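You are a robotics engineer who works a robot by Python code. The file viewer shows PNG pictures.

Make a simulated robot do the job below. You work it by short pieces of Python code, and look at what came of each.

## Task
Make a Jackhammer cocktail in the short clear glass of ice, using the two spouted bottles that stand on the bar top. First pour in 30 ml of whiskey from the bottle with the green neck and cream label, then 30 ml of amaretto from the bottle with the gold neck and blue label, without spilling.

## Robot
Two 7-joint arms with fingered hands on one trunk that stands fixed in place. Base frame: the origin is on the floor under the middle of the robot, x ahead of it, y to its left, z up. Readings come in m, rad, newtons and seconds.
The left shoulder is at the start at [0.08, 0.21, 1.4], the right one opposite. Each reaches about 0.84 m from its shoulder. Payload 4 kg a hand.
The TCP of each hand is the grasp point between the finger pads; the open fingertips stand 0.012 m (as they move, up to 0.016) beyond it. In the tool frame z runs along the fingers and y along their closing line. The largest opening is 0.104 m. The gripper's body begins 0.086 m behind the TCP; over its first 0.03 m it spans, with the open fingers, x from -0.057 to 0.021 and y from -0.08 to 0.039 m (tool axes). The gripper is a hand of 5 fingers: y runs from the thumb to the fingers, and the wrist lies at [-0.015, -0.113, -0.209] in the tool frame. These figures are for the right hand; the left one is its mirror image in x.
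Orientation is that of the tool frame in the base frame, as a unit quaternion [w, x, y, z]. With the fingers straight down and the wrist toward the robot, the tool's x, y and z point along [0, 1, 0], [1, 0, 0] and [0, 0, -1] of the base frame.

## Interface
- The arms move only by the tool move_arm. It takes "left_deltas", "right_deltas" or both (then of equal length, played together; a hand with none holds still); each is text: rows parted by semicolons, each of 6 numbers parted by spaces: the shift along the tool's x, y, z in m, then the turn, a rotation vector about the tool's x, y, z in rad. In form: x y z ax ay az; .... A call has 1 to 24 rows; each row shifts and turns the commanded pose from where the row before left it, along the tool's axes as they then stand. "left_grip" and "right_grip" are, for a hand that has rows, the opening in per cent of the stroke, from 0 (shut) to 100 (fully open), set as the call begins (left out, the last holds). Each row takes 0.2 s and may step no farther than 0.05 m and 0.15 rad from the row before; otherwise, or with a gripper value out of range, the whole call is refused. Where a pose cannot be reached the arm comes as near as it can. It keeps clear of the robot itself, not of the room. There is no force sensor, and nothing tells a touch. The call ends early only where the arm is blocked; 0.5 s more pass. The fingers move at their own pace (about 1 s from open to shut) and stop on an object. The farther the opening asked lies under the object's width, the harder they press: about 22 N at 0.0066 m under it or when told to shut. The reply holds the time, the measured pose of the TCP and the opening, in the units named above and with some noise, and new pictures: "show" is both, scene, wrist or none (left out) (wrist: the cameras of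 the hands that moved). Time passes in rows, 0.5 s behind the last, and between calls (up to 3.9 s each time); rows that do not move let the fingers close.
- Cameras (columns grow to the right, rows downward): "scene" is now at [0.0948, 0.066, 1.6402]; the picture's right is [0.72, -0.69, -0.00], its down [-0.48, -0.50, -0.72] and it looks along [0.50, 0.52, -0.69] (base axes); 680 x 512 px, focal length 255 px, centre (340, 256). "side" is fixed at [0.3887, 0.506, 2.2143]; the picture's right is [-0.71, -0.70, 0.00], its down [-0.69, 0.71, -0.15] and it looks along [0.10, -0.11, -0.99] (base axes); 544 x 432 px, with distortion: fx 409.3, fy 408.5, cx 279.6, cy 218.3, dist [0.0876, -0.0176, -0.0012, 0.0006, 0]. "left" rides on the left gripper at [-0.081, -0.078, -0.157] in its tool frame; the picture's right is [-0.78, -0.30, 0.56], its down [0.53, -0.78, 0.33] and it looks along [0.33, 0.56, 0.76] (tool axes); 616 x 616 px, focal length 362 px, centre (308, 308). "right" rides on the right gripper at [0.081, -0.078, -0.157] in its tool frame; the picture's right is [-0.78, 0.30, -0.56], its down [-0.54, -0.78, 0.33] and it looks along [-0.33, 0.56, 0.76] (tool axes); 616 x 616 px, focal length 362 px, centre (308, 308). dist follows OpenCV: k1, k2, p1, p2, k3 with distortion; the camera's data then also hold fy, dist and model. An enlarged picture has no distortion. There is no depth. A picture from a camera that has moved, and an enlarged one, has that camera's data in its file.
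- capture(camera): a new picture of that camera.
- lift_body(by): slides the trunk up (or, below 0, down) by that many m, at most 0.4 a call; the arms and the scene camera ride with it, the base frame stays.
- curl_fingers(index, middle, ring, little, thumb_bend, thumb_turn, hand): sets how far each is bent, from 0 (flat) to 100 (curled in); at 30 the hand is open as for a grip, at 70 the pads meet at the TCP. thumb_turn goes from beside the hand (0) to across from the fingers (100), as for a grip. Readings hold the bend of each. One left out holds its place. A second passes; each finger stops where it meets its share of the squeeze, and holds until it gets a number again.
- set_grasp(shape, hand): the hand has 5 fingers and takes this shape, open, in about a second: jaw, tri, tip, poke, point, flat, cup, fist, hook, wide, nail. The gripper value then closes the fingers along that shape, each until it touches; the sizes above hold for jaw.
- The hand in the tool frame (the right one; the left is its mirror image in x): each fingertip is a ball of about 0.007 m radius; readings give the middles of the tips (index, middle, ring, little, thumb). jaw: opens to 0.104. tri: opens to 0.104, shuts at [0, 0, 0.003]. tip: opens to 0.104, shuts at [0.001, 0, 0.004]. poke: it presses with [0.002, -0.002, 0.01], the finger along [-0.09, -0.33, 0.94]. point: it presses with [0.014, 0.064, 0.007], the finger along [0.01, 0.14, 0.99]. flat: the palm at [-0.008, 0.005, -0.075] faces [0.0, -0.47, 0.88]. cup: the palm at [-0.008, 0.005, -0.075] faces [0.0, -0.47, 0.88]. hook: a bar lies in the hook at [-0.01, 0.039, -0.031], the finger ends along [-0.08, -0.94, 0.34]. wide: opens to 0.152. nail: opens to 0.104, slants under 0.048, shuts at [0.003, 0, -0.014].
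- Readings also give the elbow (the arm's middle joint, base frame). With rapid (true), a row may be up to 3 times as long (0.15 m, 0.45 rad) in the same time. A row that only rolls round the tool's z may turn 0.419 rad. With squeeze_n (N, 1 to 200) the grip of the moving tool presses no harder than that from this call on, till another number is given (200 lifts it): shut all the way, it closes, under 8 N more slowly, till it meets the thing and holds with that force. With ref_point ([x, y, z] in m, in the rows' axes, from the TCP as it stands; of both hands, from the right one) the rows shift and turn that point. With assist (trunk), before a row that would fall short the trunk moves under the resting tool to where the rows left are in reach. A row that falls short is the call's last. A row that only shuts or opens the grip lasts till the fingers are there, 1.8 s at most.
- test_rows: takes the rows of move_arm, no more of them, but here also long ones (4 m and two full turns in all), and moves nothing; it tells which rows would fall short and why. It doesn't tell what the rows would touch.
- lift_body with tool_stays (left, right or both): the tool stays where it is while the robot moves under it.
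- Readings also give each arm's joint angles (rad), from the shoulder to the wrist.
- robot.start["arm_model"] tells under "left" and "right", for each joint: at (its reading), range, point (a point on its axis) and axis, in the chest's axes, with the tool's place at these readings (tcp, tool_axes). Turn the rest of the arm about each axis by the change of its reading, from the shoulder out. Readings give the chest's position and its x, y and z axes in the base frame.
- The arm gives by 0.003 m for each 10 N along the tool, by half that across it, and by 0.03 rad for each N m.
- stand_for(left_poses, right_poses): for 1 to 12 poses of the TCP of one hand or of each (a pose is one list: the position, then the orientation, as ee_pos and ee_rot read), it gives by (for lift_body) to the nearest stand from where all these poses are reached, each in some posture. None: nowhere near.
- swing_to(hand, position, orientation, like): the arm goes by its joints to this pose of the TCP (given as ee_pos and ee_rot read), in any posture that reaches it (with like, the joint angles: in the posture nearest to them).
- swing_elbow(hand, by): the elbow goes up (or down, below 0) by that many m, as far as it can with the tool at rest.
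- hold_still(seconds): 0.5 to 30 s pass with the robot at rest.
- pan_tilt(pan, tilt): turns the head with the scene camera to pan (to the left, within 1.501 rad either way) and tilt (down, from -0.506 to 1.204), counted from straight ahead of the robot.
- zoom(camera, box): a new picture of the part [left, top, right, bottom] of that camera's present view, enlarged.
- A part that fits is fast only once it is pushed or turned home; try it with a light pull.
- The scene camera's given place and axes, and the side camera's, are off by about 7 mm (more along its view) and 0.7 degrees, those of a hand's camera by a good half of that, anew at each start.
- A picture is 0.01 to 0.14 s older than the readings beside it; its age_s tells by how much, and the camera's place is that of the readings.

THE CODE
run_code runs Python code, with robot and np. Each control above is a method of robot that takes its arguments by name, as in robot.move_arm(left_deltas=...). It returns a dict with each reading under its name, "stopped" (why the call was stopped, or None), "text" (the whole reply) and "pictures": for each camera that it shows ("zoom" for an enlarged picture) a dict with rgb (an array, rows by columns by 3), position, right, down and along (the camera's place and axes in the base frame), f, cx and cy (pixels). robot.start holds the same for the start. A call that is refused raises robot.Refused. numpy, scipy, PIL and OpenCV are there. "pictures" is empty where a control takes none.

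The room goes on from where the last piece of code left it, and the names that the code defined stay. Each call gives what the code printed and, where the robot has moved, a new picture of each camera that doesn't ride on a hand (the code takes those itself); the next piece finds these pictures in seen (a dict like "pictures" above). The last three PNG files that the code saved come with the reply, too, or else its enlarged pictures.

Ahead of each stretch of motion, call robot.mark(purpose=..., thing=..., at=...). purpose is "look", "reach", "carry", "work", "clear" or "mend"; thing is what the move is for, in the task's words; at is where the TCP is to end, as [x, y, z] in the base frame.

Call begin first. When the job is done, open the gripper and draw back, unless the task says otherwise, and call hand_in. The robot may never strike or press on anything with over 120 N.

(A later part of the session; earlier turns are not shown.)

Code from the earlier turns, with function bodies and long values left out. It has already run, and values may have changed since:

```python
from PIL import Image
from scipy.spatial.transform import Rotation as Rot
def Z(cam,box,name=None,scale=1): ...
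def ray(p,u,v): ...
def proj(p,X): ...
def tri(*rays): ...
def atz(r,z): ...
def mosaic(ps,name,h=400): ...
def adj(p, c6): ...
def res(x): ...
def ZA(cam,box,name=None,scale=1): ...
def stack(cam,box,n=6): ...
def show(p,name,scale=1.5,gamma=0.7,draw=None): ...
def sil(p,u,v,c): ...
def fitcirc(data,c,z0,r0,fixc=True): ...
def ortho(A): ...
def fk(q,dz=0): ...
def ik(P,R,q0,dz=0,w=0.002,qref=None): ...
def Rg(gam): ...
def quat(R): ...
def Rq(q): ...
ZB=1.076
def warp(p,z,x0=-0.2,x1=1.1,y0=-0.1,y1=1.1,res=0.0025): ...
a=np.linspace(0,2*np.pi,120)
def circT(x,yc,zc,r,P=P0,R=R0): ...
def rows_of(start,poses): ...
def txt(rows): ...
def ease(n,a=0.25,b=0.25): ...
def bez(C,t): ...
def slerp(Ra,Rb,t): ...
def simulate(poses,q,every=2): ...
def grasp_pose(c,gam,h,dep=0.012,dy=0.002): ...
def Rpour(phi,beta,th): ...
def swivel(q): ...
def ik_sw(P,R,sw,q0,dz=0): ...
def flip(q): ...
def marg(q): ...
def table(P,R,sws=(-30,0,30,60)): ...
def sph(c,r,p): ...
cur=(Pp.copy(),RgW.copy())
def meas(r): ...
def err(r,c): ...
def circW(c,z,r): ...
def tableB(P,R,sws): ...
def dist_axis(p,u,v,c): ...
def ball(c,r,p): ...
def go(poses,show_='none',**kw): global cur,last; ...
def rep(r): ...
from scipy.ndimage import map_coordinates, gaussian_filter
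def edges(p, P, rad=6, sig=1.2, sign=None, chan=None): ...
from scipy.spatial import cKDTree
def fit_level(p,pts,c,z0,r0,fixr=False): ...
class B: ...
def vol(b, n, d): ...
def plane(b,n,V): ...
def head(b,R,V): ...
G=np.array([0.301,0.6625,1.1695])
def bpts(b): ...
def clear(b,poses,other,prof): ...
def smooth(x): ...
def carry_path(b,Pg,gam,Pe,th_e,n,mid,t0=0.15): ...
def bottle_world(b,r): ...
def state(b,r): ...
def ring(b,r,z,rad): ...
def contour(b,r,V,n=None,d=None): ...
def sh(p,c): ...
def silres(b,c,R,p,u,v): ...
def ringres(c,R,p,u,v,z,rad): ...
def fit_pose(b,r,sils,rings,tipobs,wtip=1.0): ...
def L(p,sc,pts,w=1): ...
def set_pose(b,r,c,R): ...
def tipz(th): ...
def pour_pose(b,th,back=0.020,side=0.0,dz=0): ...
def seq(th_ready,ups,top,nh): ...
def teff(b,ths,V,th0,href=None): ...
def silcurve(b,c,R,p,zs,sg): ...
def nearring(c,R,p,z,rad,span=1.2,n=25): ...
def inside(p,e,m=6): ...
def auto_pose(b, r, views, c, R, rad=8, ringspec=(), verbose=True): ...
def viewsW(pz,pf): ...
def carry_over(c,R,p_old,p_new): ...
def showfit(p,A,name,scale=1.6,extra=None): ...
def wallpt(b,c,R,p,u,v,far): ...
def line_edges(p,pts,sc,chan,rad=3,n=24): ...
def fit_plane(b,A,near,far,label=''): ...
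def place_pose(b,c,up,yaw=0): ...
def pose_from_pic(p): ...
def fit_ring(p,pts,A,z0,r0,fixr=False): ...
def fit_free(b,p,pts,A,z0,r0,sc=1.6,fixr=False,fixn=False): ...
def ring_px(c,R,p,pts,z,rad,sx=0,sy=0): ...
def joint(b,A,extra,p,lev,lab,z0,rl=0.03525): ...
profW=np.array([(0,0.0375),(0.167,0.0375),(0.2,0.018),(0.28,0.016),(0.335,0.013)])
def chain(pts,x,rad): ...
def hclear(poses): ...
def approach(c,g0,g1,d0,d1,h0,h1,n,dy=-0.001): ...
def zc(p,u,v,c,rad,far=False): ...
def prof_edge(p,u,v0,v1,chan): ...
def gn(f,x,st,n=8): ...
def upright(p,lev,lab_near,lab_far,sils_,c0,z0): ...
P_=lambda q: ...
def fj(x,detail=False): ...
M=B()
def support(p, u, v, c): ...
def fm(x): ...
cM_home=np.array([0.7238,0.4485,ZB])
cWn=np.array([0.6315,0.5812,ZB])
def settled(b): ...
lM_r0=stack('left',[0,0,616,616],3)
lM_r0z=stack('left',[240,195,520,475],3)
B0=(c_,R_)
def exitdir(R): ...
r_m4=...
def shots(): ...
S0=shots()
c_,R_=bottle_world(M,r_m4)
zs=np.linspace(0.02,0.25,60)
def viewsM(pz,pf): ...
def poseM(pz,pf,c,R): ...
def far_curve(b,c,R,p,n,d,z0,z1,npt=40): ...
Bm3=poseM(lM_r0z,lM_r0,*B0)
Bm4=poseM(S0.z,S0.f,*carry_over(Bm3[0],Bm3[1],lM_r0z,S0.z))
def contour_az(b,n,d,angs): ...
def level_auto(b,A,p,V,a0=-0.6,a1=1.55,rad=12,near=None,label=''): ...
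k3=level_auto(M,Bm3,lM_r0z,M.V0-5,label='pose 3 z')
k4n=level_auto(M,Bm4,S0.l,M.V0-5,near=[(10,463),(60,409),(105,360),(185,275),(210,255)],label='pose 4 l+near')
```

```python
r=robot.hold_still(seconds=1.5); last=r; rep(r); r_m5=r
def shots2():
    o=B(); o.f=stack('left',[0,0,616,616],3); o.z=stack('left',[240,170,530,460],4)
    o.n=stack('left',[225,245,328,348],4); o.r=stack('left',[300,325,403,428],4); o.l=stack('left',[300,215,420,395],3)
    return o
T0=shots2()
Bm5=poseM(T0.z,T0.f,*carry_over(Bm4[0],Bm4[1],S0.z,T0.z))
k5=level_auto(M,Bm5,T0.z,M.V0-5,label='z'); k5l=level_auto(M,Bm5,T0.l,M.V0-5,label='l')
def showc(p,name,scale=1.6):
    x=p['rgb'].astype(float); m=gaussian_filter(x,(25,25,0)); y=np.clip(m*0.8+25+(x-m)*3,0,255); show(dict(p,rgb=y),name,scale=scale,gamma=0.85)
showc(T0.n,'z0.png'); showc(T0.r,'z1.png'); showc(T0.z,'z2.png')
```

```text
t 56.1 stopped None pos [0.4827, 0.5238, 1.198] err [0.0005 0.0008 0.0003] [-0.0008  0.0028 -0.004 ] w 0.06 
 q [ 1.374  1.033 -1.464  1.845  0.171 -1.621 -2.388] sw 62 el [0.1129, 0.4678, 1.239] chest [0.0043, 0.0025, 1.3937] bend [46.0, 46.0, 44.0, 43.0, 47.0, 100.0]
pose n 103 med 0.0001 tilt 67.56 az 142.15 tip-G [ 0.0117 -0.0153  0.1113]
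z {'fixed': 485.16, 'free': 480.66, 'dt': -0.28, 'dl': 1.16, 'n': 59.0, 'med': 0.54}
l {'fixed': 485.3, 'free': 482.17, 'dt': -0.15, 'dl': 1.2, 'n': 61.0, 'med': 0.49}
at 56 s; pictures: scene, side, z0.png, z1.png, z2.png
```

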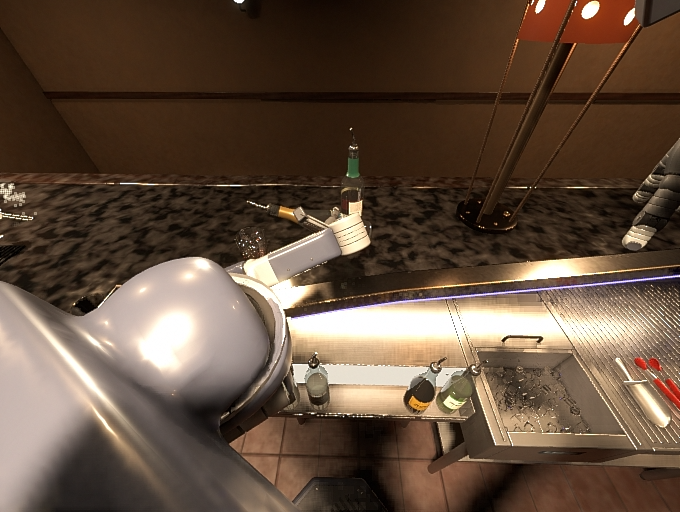

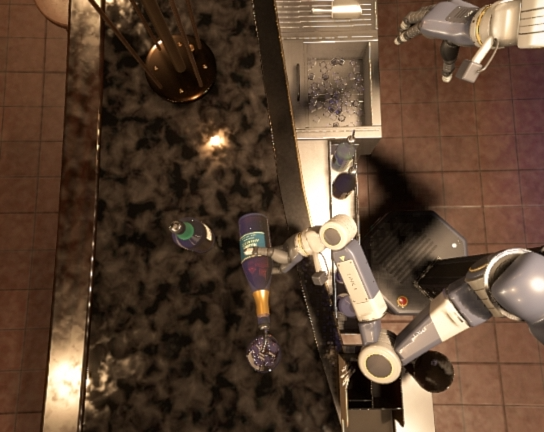

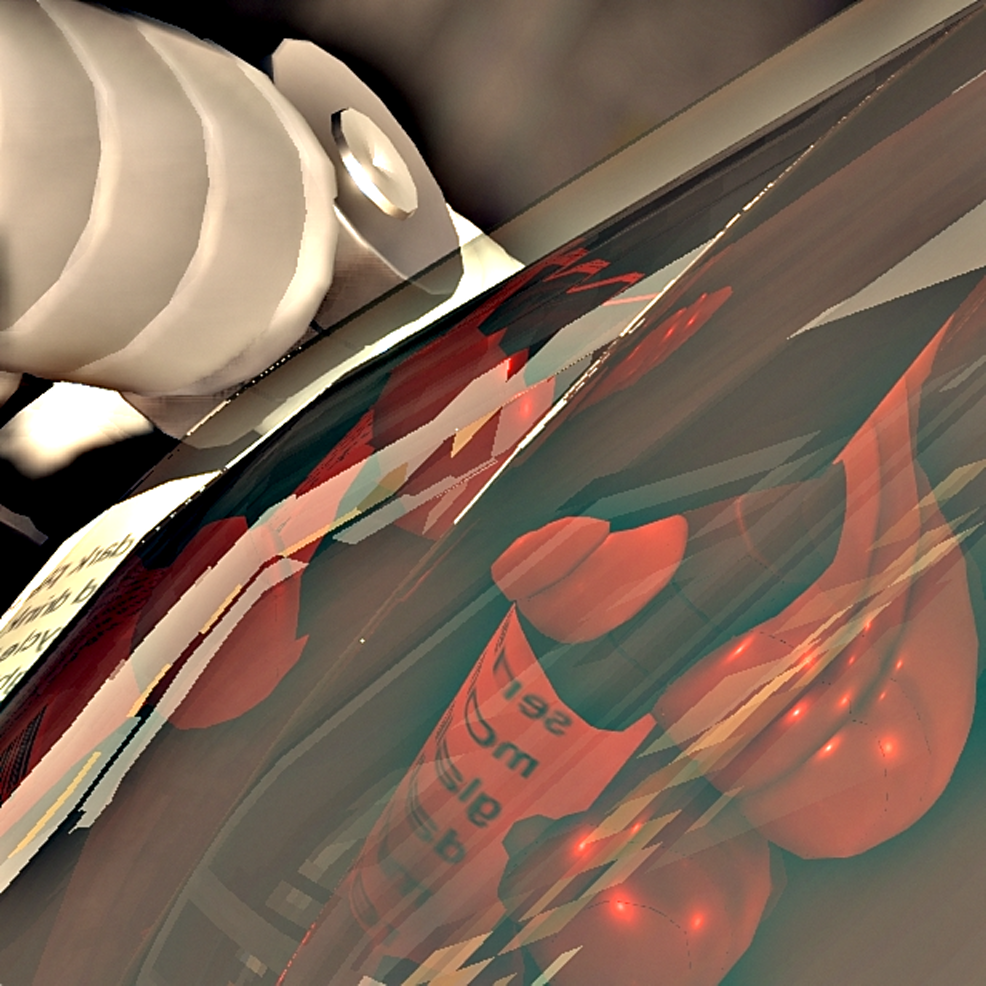

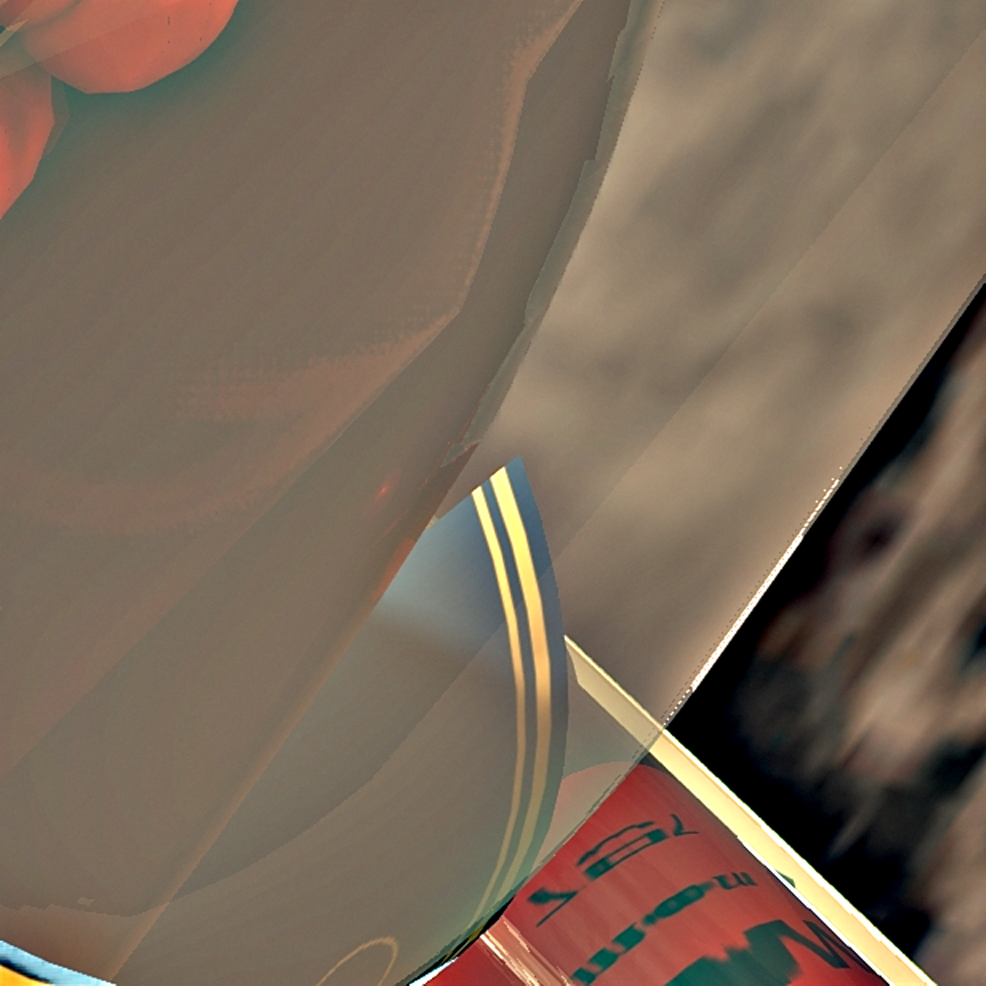

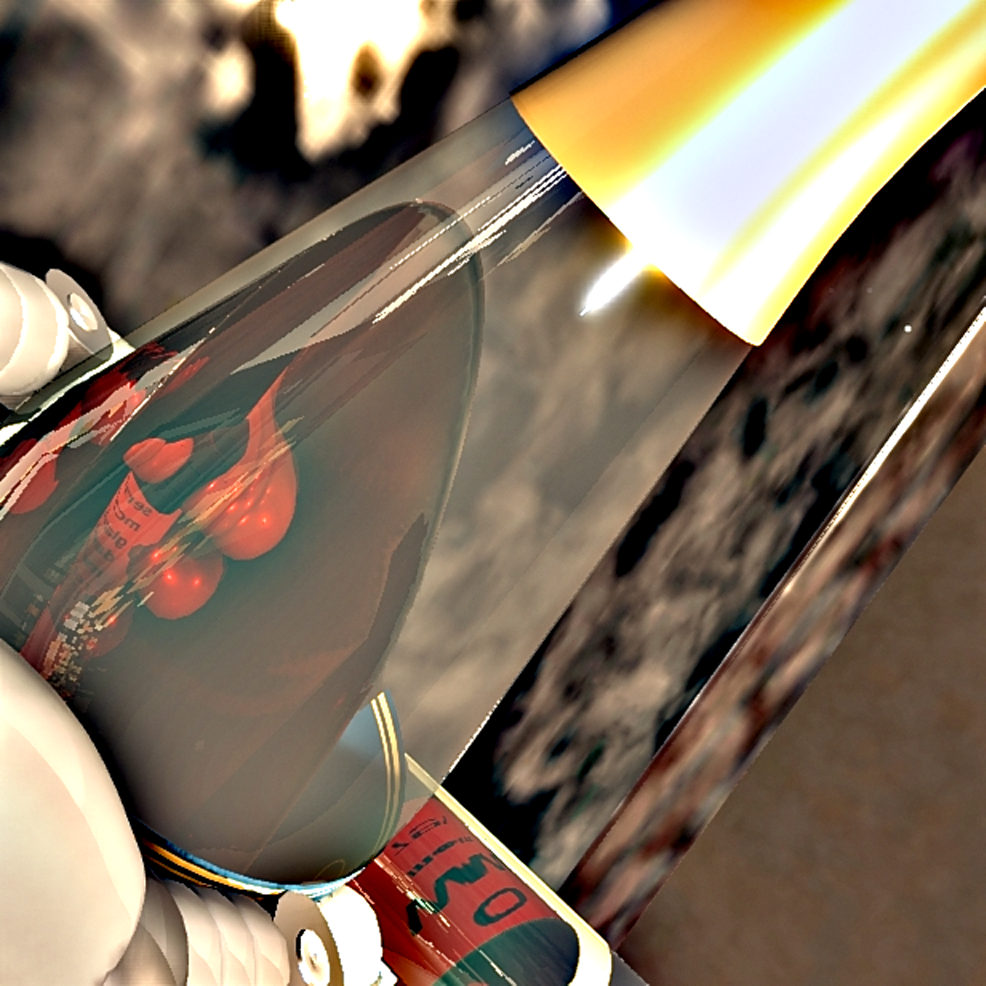

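```python
def strip(b,A,p,V,far,z0,z1,half=0.004):
    # picture of the wall round the expected surface line: columns along the bottle, rows = height over the plane
    c,R=A[:2]; n=R.T@[0,0,1.]; d=plane(b,n,V); zs=np.linspace(z0,z1,480); hs=np.linspace(half,-half,161)
    h=np.hypot(n[0],n[1]); e1=np.array([n[0],n[1],0])/h; e2=np.array([-e1[1],e1[0],0]); o=R.T@(p['position']-c); sg=np.sign(o@e2)*(-1 if far else 1)
    Zs,Hs=np.meshgrid(zs,hs); rr=np.interp(Zs,*b.prof.T); u=(d+Hs-n[2]*Zs)/h; w=np.sqrt(np.maximum(rr**2-u**2,0))
    Q=c+(u[...,None]*e1+sg*w[...,None]*e2+Zs[...,None]*np.array([0,0,1.])).reshape(-1,3)@R.T
    uv=proj(p,Q); im=np.stack([map_coordinates(p['rgb'][...,j],[uv[:,1],uv[:,0]],order=1,mode='constant') for j in range(3)],1).reshape(161,480,3)
    return im
def strips(A,T,V):
    ims=[strip(M,A,T.n,V,False,0.09,0.165),strip(M,A,T.r,V,True,0.07,0.145)]
    out=[]
    for x in ims:
        m=gaussian_filter(x,(20,20,0)); y=np.clip(m*0.6+55+(x-m)*4,0,255); y[80,::12]=(0,255,0); y[[0,40,120,160],::24]=(0,255,255); out.append(y)
    return ims,np.hstack(out)
im0,v0=strips(Bm5,T0,485)
Image.fromarray(v0.astype(np.uint8)).resize((1440,483),Image.LANCZOS).save('z0.png')
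```

```text
at 56 s; pictures: z0.png
```

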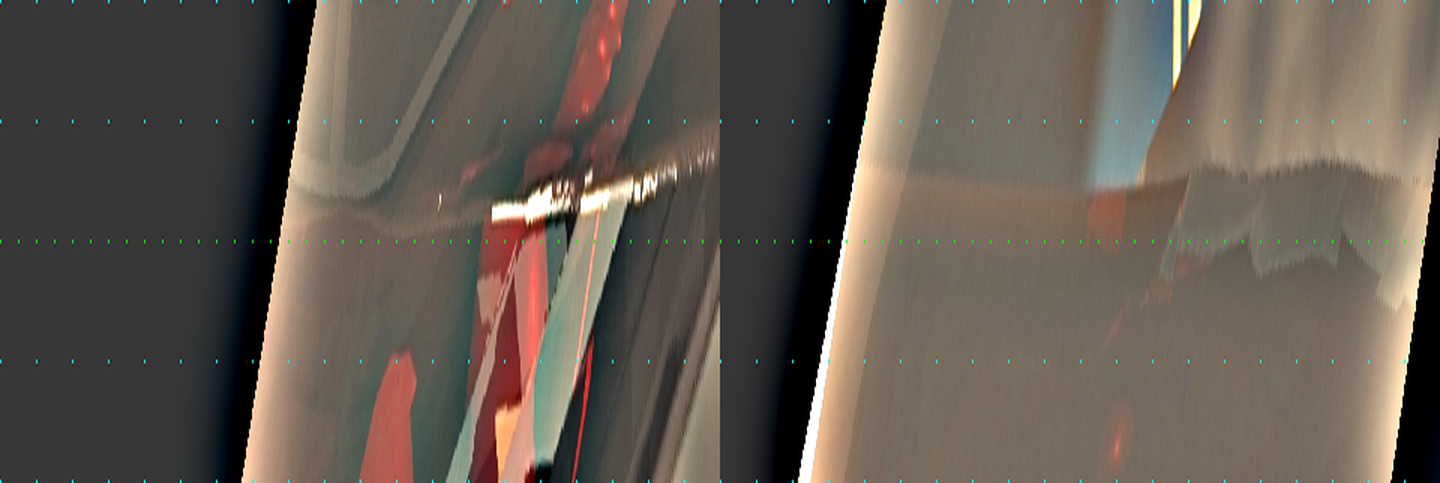

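```python
Tt,ee=tri(ray(S0.s,354/1.5,108/1.5),ray(S0.dg,412/1.6,402/1.6)); print('tip tri',Tt-G,ee)
set_pose(M,r_m5,Bm5[0],Bm5[1]); M.tip_model=M.tip.copy(); M.tip=Bm5[1].T@(Tt-Bm5[0]); print(M.tip)
M.az=121
upsM=[73,80.5,88.5,96.5]
ths=seq(68,upsM,102,13); print(len(ths),teff(M,ths,M.V0-10,68))
path=[pour_pose(M,t,back=0.018) for t in ths]
cl=clear(M,path,cWn,profW); print(cl.min(0),path[-1][0]-cur[0])
assert cl[:,0].min()>0.02 and cl[:,2].min()>0.015 and cl[:,1].min()>0.04
tr=robot.test_rows(left_deltas=txt(rows_of(cur,path)))['text']; assert 'every row' in tr
robot.mark(purpose='work',thing='pour 30 ml of amaretto into the glass',at=[float(v) for v in path[-1][0]])
t_prev=last['time']
r=go(path); rep(r); print(r['left_fingertips'],r['time']-t_prev); r_m6=r
```

```text
tip tri [ 0.015  -0.0161  0.1107] [0.001, 0.001]
[ 0.0119 -0.0009  0.3294]
23 {'sqrt': np.float64(3.18), 'const': np.float64(3.43), 'lin': np.float64(3.05), 'h': np.float64(0.0569)}
[0.029  0.0785 0.022 ] [-0.0045  0.0022 -0.0003]
t 61.1 stopped None pos [0.4782, 0.5263, 1.197] err [ 0.0005  0.0011 -0.0004] [ 0.0025 -0.0005  0.0027] w 0.0593 
 q [ 1.395  1.031 -1.475  1.857  0.166 -1.618 -2.389] sw 62 el [0.1041, 0.4662, 1.2398] chest [0.0047, 0.0018, 1.3936] bend [46.0, 45.0, 44.0, 42.0, 49.0, 100.0]
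[[-0.0063, 0.0388, 0.0053], [0.0113, 0.0397, 0.0047], [0.0274, 0.0417, -0.0006], [0.0425, 0.046, -0.0135], [0.0024, -0.0375, 0.0032]] 5.0
at 61 s; pictures: scene, side
```

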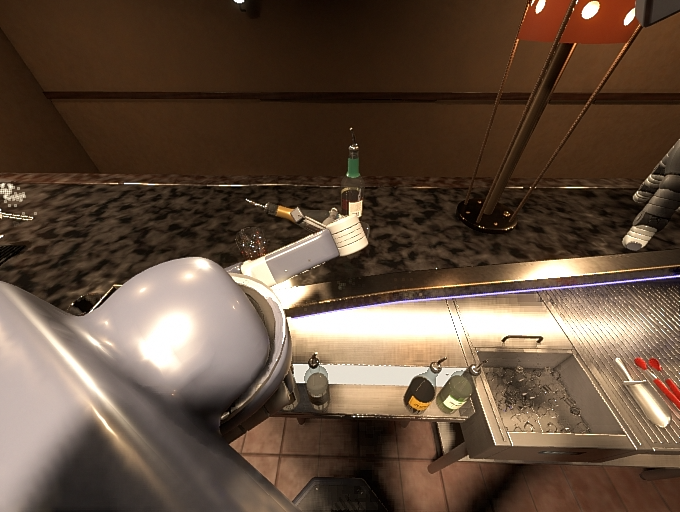

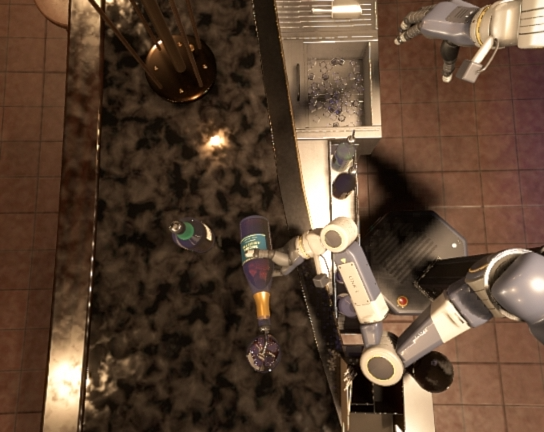

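```python
S1=B(); S1.dg=sh(stack('side',[215,300,315,390],3),'d'); S1.s=sh(stack('scene',[220,190,310,275],3),'s')
T1=shots2()
Bm6=poseM(T1.z,T1.f,*carry_over(Bm5[0],Bm5[1],T0.z,T1.z))
k6=level_auto(M,Bm6,T1.z,468,label='z',rad=14); k6l=level_auto(M,Bm6,T1.l,468,label='l',rad=14)
im1,v1=strips(Bm6,T1,k6['fixed'])
Image.fromarray(np.vstack([v0,v1]).astype(np.uint8)).resize((1440,966),Image.LANCZOS).save('z0.png')
a_=Image.fromarray((np.clip(S1.s['rgb']/255,0,1)**0.7*255).astype(np.uint8)); b_=Image.fromarray((np.clip(S1.dg['rgb']/255,0,1)**0.7*255).astype(np.uint8))
m_=Image.new('RGB',(1224,512)); m_.paste(a_,(0,0)); m_.paste(b_,(680,0)); m_.save('z1.png')
showfit(T1.z,Bm6,'z2.png',extra=k6['pts'])
```

```text
pose n 103 med 9e-05 tilt 66.57 az 141.7 tip-G [ 0.0107 -0.0135  0.1147]
z {'fixed': 466.56, 'free': 461.78, 'dt': -0.31, 'dl': 0.99, 'n': 61.0, 'med': 0.54}
l {'fixed': 466.5, 'free': 460.3, 'dt': -0.44, 'dl': 1.14, 'n': 57.0, 'med': 0.58}
at 63 s; pictures: z0.png, z1.png, z2.png
```

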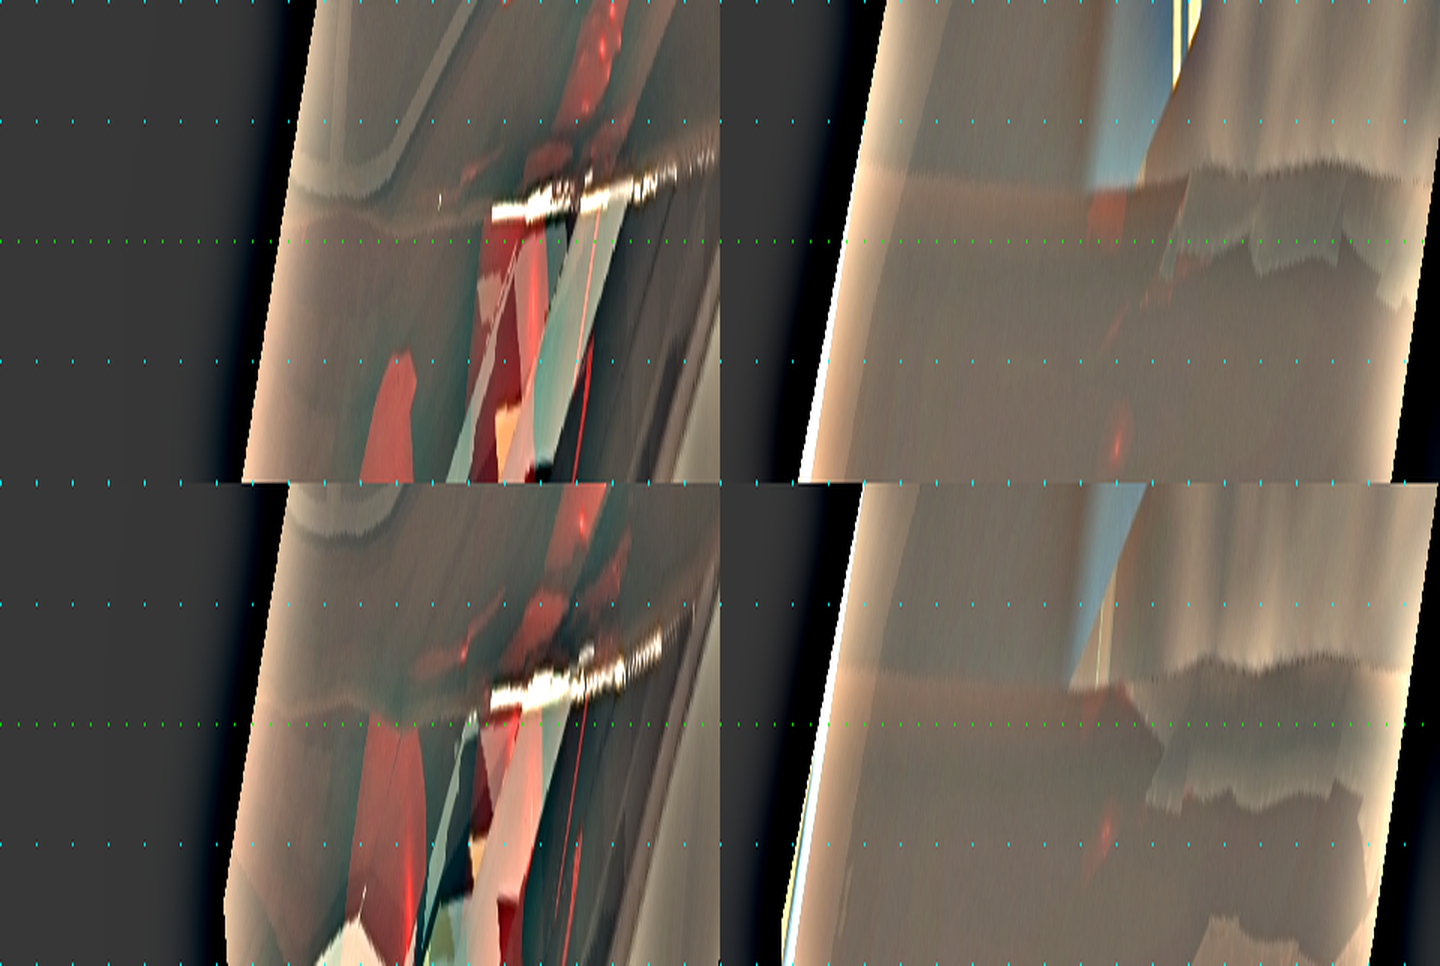

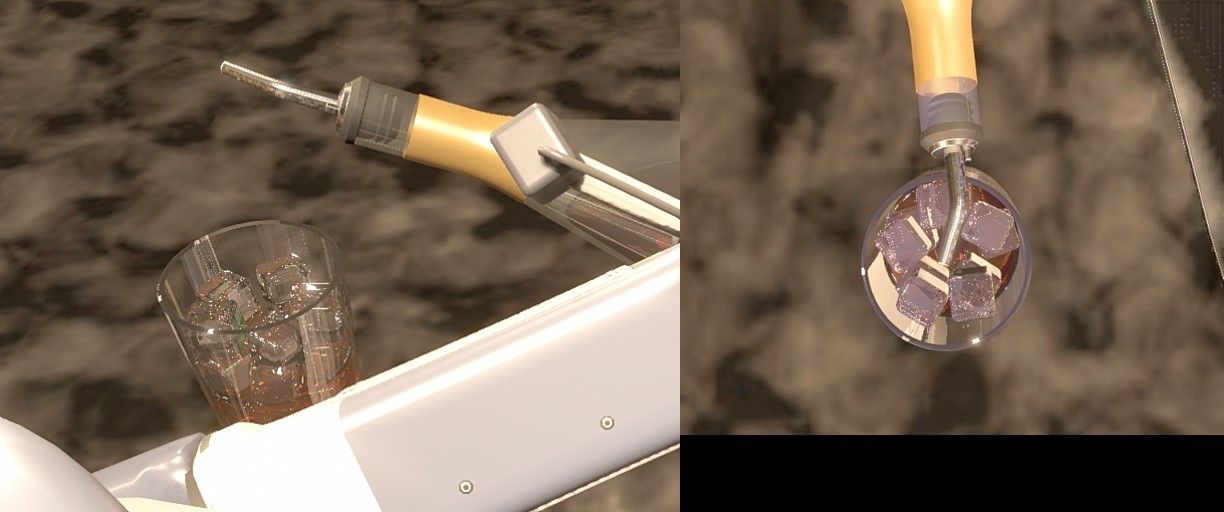

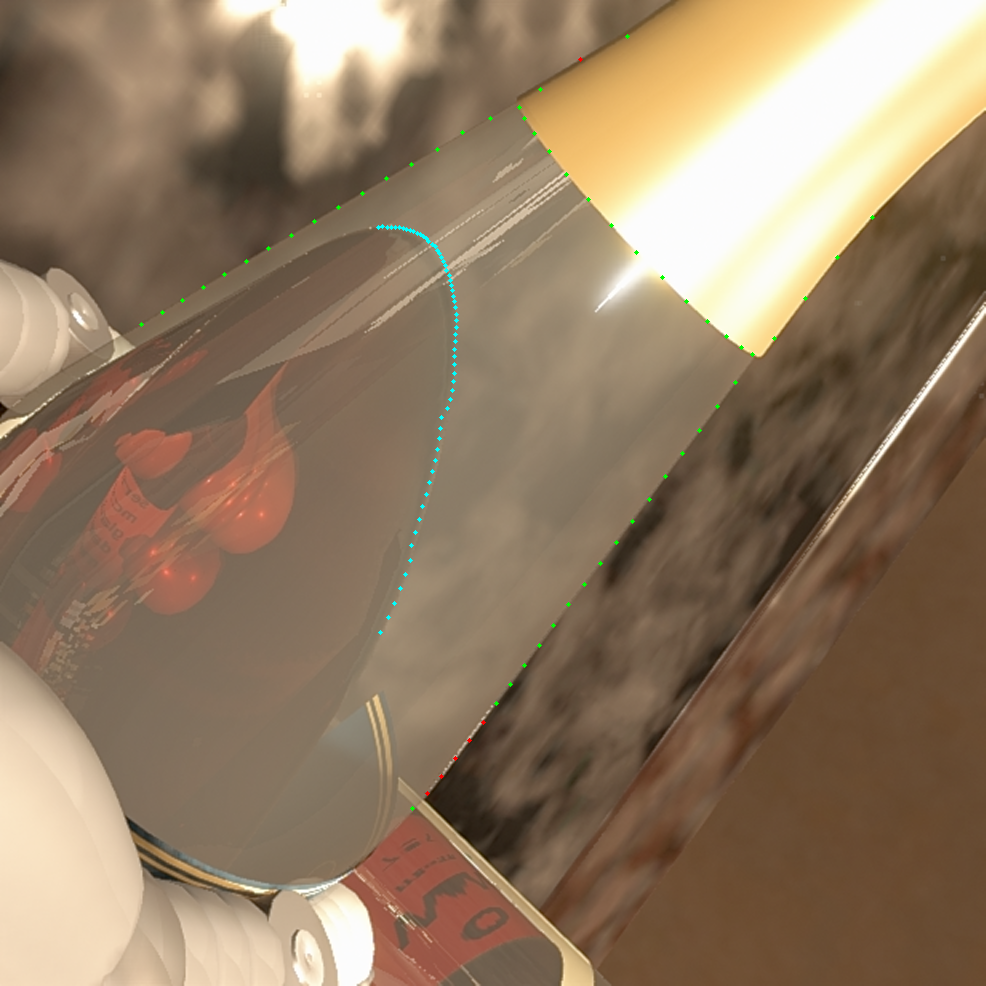

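```python
set_pose(M,r_m6,Bm6[0],Bm6[1]); state(M,r_m6)
ths=seq(68,upsM,102,6); print(teff(M,ths,M.V0-25,68))
path=[pour_pose(M,t,back=0.018) for t in ths]
cl=clear(M,path,cWn,profW); print(cl.min(0),path[-1][0]-cur[0])
assert cl[:,0].min()>0.02 and cl[:,2].min()>0.015 and cl[:,1].min()>0.04
r=go(path); rep(r); print(r['left_fingertips']); r_m7=r
```

```text
tilt 66.57 az 141.7 tip-G [ 0.0107 -0.0135  0.1147]
{'sqrt': np.float64(1.74), 'const': np.float64(1.97), 'lin': np.float64(1.61), 'h': np.float64(0.0516)}
[0.024  0.0833 0.022 ] [-0.0013 -0.0015 -0.0052]
t 66.7 stopped None pos [0.4746, 0.5248, 1.1922] err [-0.0018  0.0011 -0.    ] [-0.0001  0.004   0.0032] w 0.059 
 q [ 1.405  1.021 -1.489  1.861  0.157 -1.613 -2.386] sw 62 el [0.1031, 0.4646, 1.235] chest [0.005, 0.0017, 1.3936] bend [47.0, 46.0, 44.0, 42.0, 49.0, 100.0]
[[-0.0063, 0.0388, 0.0053], [0.0113, 0.0397, 0.0047], [0.0284, 0.041, 0.0], [0.042, 0.0464, -0.0143], [0.0024, -0.0375, 0.0032]]
at 67 s; pictures: scene, side
```

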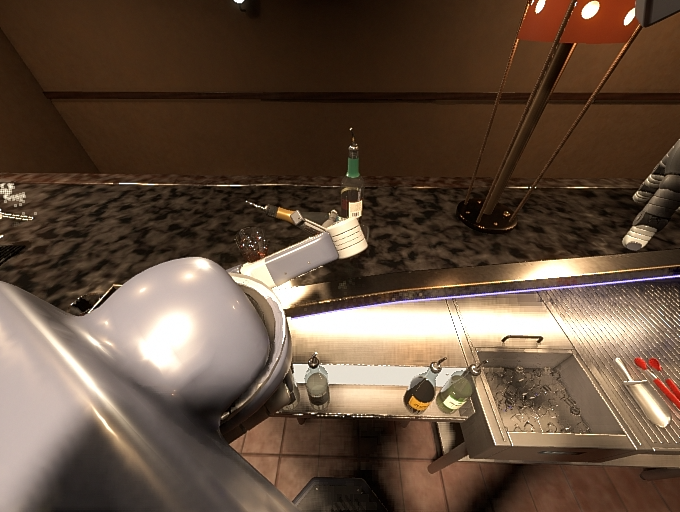

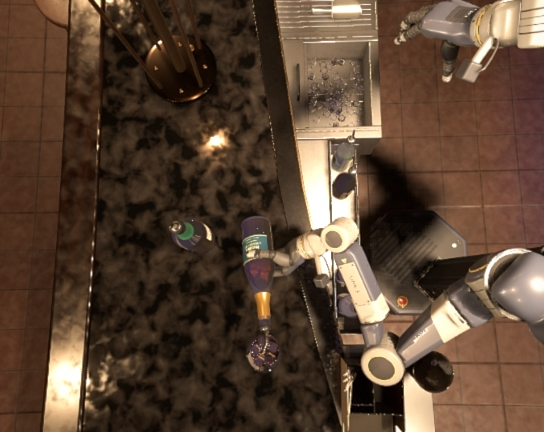

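```python
S2=B(); S2.dg=sh(stack('side',[215,300,315,390],3),'d'); S2.s=sh(stack('scene',[220,190,310,275],3),'s')
T2=shots2()
Bm7=poseM(T2.z,T2.f,*carry_over(Bm6[0],Bm6[1],T1.z,T2.z))
k7=level_auto(M,Bm7,T2.z,456,label='z',rad=12); k7l=level_auto(M,Bm7,T2.l,456,label='l',rad=12)
im2,v2=strips(Bm7,T2,455)
Image.fromarray(np.vstack([v0,v2]).astype(np.uint8)).resize((1440,966),Image.LANCZOS).save('z0.png')
g=lambda x:(np.clip(x/255,0,1)**0.7*255)
df=np.clip(np.abs(gaussian_filter(S2.dg['rgb']-S0.dg['rgb'],(1,1,0)))*6,0,255)
Image.fromarray(np.hstack([g(S2.dg['rgb']),df]).astype(np.uint8)).save('z1.png')
show(S2.s,'z2.png')
```

```text
pose n 103 med 0.0001 tilt 67.16 az 141.23 tip-G [ 0.0094 -0.0133  0.1075]
z {'fixed': 453.7, 'free': 453.29, 'dt': 0.04, 'dl': 0.57, 'n': 60.0, 'med': 0.8}
l {'fixed': 453.68, 'free': 458.29, 'dt': 0.47, 'dl': 0.24, 'n': 61.0, 'med': 0.99}
at 68 s; pictures: z0.png, z1.png, z2.png
```

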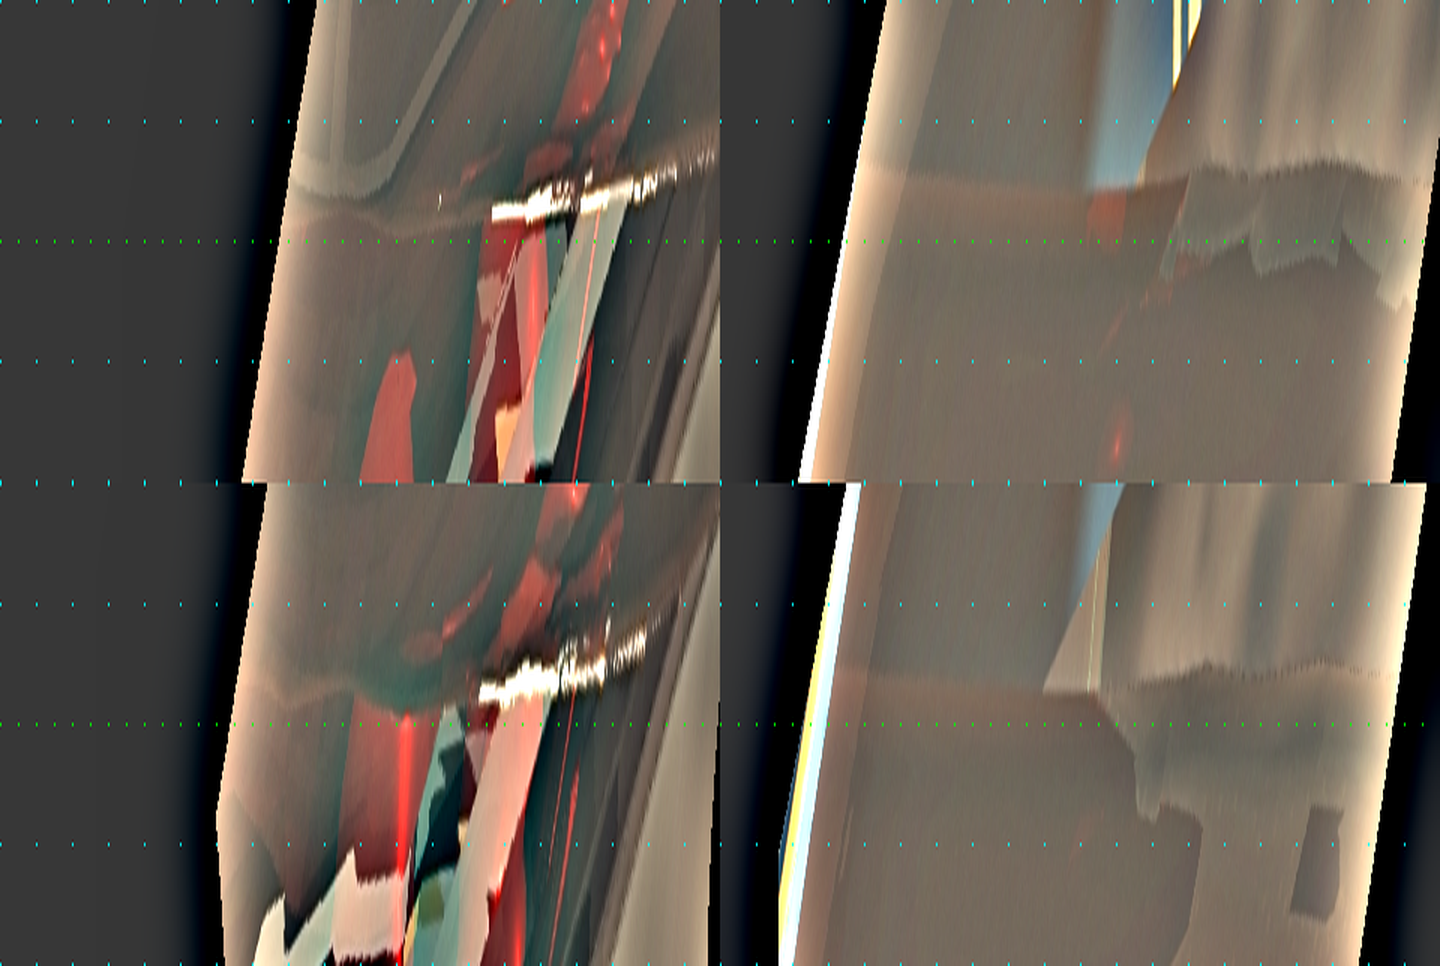

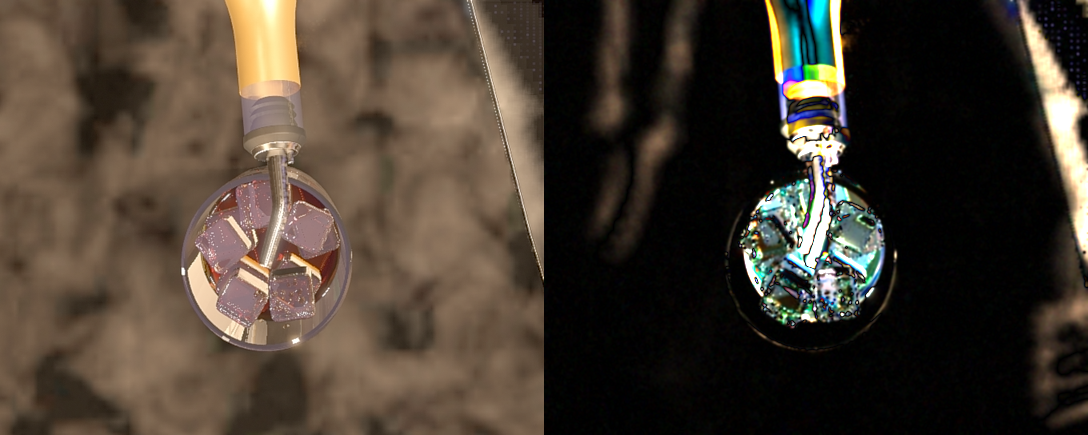

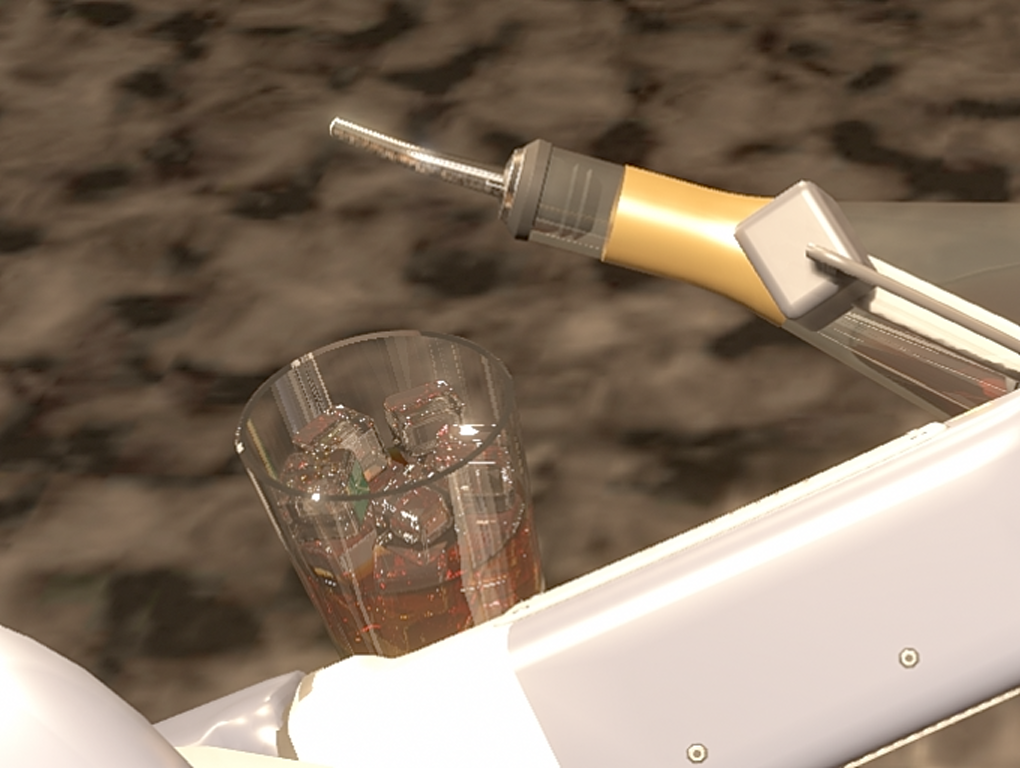

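```python
set_pose(M,r_m7,Bm7[0],Bm7[1]); print(Rot.from_matrix(M.Rt@M.Rt0.T).as_rotvec(),M.Pt)
Pd,Rd=place_pose(M,cM_home,0.014); print(Pd,'heading',np.degrees(np.arctan2(Rd[1,2],Rd[0,2])))
Pa,Ra=cur
# untilt about the horizontal axis while the heading turns back
ax_b=(Ra@M.Rt)[:,2]; th0=np.arccos(ax_b[2]); kx=np.cross([0,0,1.],ax_b); kx/=np.linalg.norm(kx)
Rup=Rot.from_rotvec(-kx*th0).as_matrix()@Ra; yaw=Rot.from_matrix(Rup@Rd.T).as_rotvec(); print(np.degrees(yaw))
path=[]
for t in ease(21,0.2,0.22):
    u=np.clip(t/0.84,0,1); u=1-(1-u)**2/(2*0.2)/0.9 if (1-u)<0.2 else 1-((1-u)-0.1)/0.9
    R=Rot.from_rotvec(kx*th0*(1-u)).as_matrix()@Rot.from_rotvec(yaw*(1-u)).as_matrix()@Rd
    path.append((bez([Pa,np.array([0.525,0.425,1.235]),np.array([0.66,0.385,1.235]),Pd+[0,0,0.065],Pd],t),R))
cl=clear(M,path,cWn,profW); print(np.c_[[p for p,_ in path],cl])
rw=rows_of(cur,path); tr=robot.test_rows(left_deltas=txt(rw))['text']; print(np.linalg.norm(rw[:,3:],axis=1).max(),tr)
assert cl[:,0].min()>0.011 and cl[:,1].min()>0.033 and 'every row' in tr
robot.mark(purpose='carry',thing='amaretto bottle back to its place on the bar top',at=[float(v) for v in Pd-[0,0,0.014]])
r=go(path); rep(r); r_m8=r
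U=B(); U.f=stack('left',[0,0,616,616],3); U.z=stack('left',[240,170,530,460],3)
c8,R8=carry_over(Bm7[0],Bm7[1],T2.z,U.z)
A_=auto_pose(M,None,viewsM(U.z,U.f),c8,R8,rad=18,ringspec=M.rings)
Bm8=poseM(U.z,U.f,A_[0],A_[1]); print('base',Bm8[0]-cM_home)
showfit(U.f,Bm8,'z0.png'); s6=sh(stack('scene',[340,110,460,260],1),'s'); show(s6,'z1.png',draw=[(Bm8[0]+np.stack([0.0385*np.cos(a),0.0385*np.sin(a),0*a+0.002],1)@Bm8[1].T,(0,255,0)),(np.array([Bm8[0]+Bm8[1]@M.tip_model]),(255,0,0))])
```

```text
[ 0.0457 -0.1725 -0.0484] [ 0.108  -0.0053  0.0011]
[0.7409 0.4444 1.1967] heading -12.233326936708144
[ 0.      0.     65.1005]
[[0.4778 0.5209 1.1934 0.0361 0.0841 0.0813]
 [0.4824 0.5127 1.1969 0.0378 0.0877 0.0931]
 [0.491  0.4997 1.2023 0.0406 0.0925 0.1133]
 [0.5047 0.4833 1.2089 0.0432 0.0963 0.1418]
 [0.5234 0.4661 1.2156 0.0426 0.0976 0.1765]
 [0.5438 0.4519 1.2213 0.0422 0.0959 0.2073]
 [0.5654 0.4405 1.2261 0.0418 0.0848 0.2282]
 [0.5876 0.432  1.2301 0.0419 0.076  0.2495]
 [0.6098 0.4262 1.2334 0.0425 0.0697 0.265 ]
 [0.6316 0.4229 1.2359 0.0435 0.0606 0.2807]
 [0.6524 0.4219 1.2375 0.045  0.0576 0.2968]
 [0.6719 0.4228 1.2382 0.0468 0.0559 0.3007]
 [0.6896 0.4253 1.2377 0.0486 0.0518 0.2844]
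 [0.7051 0.429  1.2358 0.0498 0.0489 0.2718]
 [0.7182 0.4332 1.2321 0.0485 0.0461 0.2658]
 [0.7286 0.4376 1.2264 0.0437 0.0415 0.2637]
 [0.7358 0.4412 1.2184 0.0356 0.0398 0.2625]
 [0.7393 0.4433 1.2102 0.0274 0.039  0.2608]
 [0.7406 0.4442 1.2031 0.0204 0.0387 0.2592]
 [0.7409 0.4444 1.1984 0.0157 0.0386 0.2582]
 [0.7409 0.4444 1.1967 0.014  0.0386 0.2578]]
0.1301490803338816 every row is in reach
left fingertips at the last pose, as now bent (base frame): [[0.754, 0.481, 1.204], [0.751, 0.483, 1.187], [0.745, 0.488, 1.172], [0.731, 0.496, 1.16], [0.735, 0.408, 1.194]]
t 73.6 stopped None pos [0.7402, 0.4444, 1.1979] err [-0.0007 -0.      0.0012] [-0.0074  0.0006 -0.0046] w 0.0586 
 q [ 0.899  1.414 -2.028  1.096 -0.356 -0.719 -2.663] sw 108 el [0.2514, 0.4544, 1.3553] chest [0.0067, 0.0025, 1.3947] bend [47.0, 47.0, 46.0, 43.0, 49.0, 100.0]
pose n 103 med 9e-05 tilt 1.26 az 163.69 tip-G [ 0.4299 -0.2124  0.2504]
pose n 103 med 0.0001 tilt 1.27 az 163.79 tip-G [ 0.4298 -0.2124  0.2504]
base [0.0021 0.0006 0.0143]
at 74 s; pictures: scene, side, z0.png, z1.png
```

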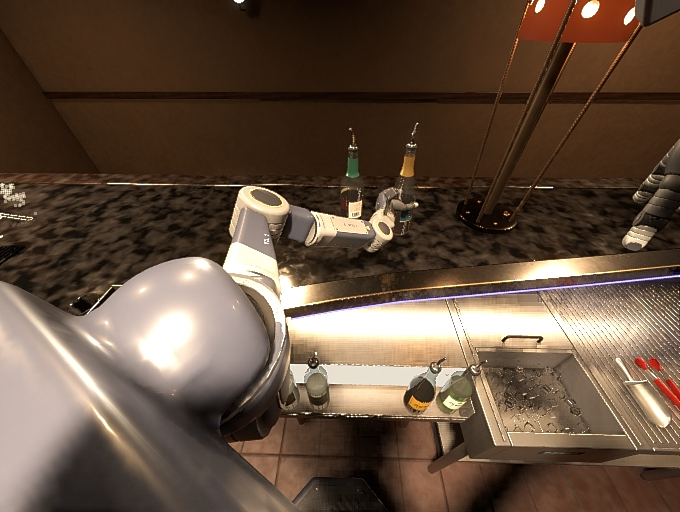

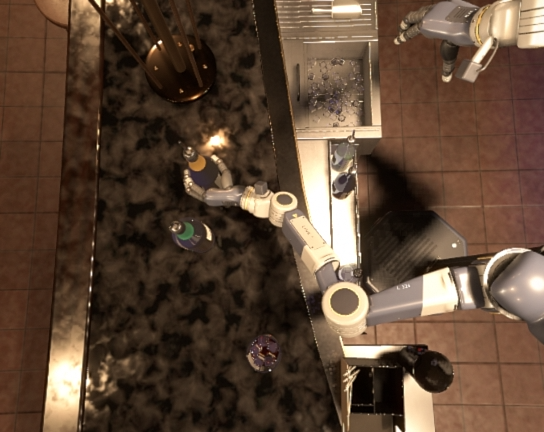

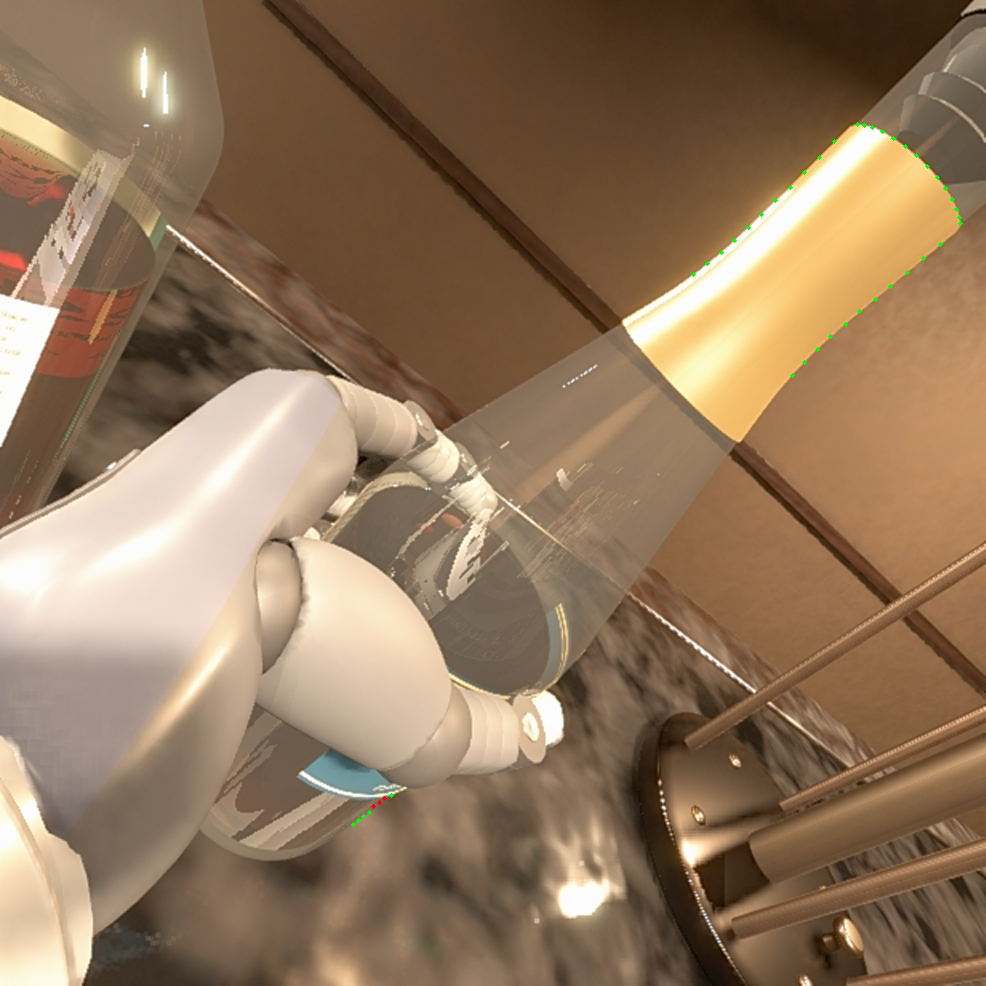

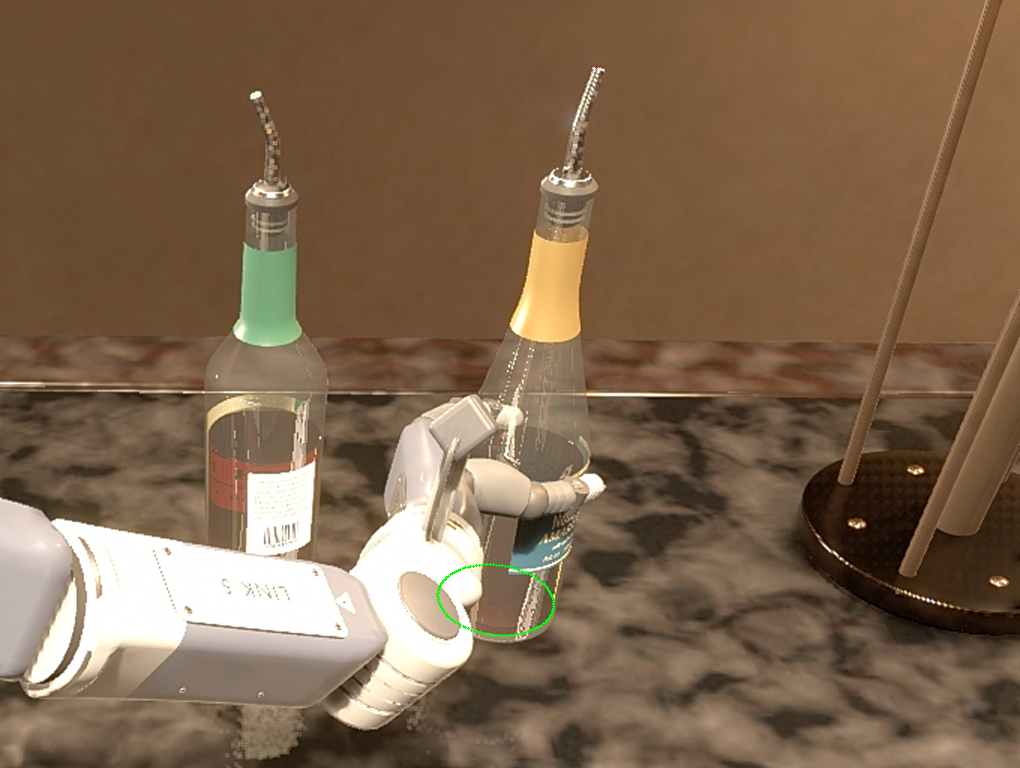

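```python
set_pose(M,r_m8,Bm8[0],Bm8[1])
Pd,Rd=place_pose(M,cM_home+[0.001,0,0],-0.0012); print(Pd)
Pa,Ra=cur
path=[(Pa+(Pd-Pa)*t,slerp(Ra,Rd,u)) for t,u in [(0.35,0.5),(0.68,0.9),(0.9,1),(1,1)]]
r=go(path); rep(r); r_m9=r
U2=B(); U2.f=stack('left',[0,0,616,616],1); U2.z=stack('left',[240,170,530,460],1)
Bm9=poseM(U2.z,U2.f,*carry_over(Bm8[0],Bm8[1],U.z,U2.z)); print('base',Bm9[0]-cM_home)
if Bm9[0][2]-ZB<0.002 and Bm9[1][2,2]>np.cos(np.radians(2.5)):
    robot.mark(purpose='clear',thing='amaretto bottle',at=[0.56,0.42,1.21])
    r=go([cur],left_grip=100); rep(r); r_m10=r
    d11=stack('side',[160,130,290,265],1); show(d11,'z0.png',scale=2)
    U3=B(); U3.f=stack('left',[0,0,616,616],2); show(U3.f,'z1.png',scale=1.5)
```

```text
[0.7414 0.4433 1.1821]
t 74.7 stopped None pos [0.7415, 0.4445, 1.1836] err [0.0001 0.0012 0.0015] [ 0.0028 -0.0037 -0.0057] w 0.0586 
 q [ 0.887  1.393 -2.04   1.07  -0.365 -0.714 -2.663] sw 108 el [0.2545, 0.4492, 1.3504] chest [0.005, 0.0031, 1.3953] bend [47.0, 47.0, 46.0, 43.0, 49.0, 100.0]
pose n 103 med 9e-05 tilt 0.47 az 164.78 tip-G [ 0.4335 -0.2142  0.2378]
base [0.0014 0.     0.0018]
t 76.9 stopped None pos [0.7403, 0.4436, 1.1824] err [-0.0011  0.0003  0.0003] [ 0.0011  0.0036 -0.0026] w 0.1012 
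 q [ 0.883  1.391 -2.042  1.061 -0.36  -0.707 -2.665] sw 109 el [0.2583, 0.4487, 1.3489] chest [0.0032, 0.0016, 1.3938] bend [32.0, 30.0, 30.0, 32.0, 30.0, 97.0]
at 77 s; pictures: scene, side, z0.png, z1.png
```

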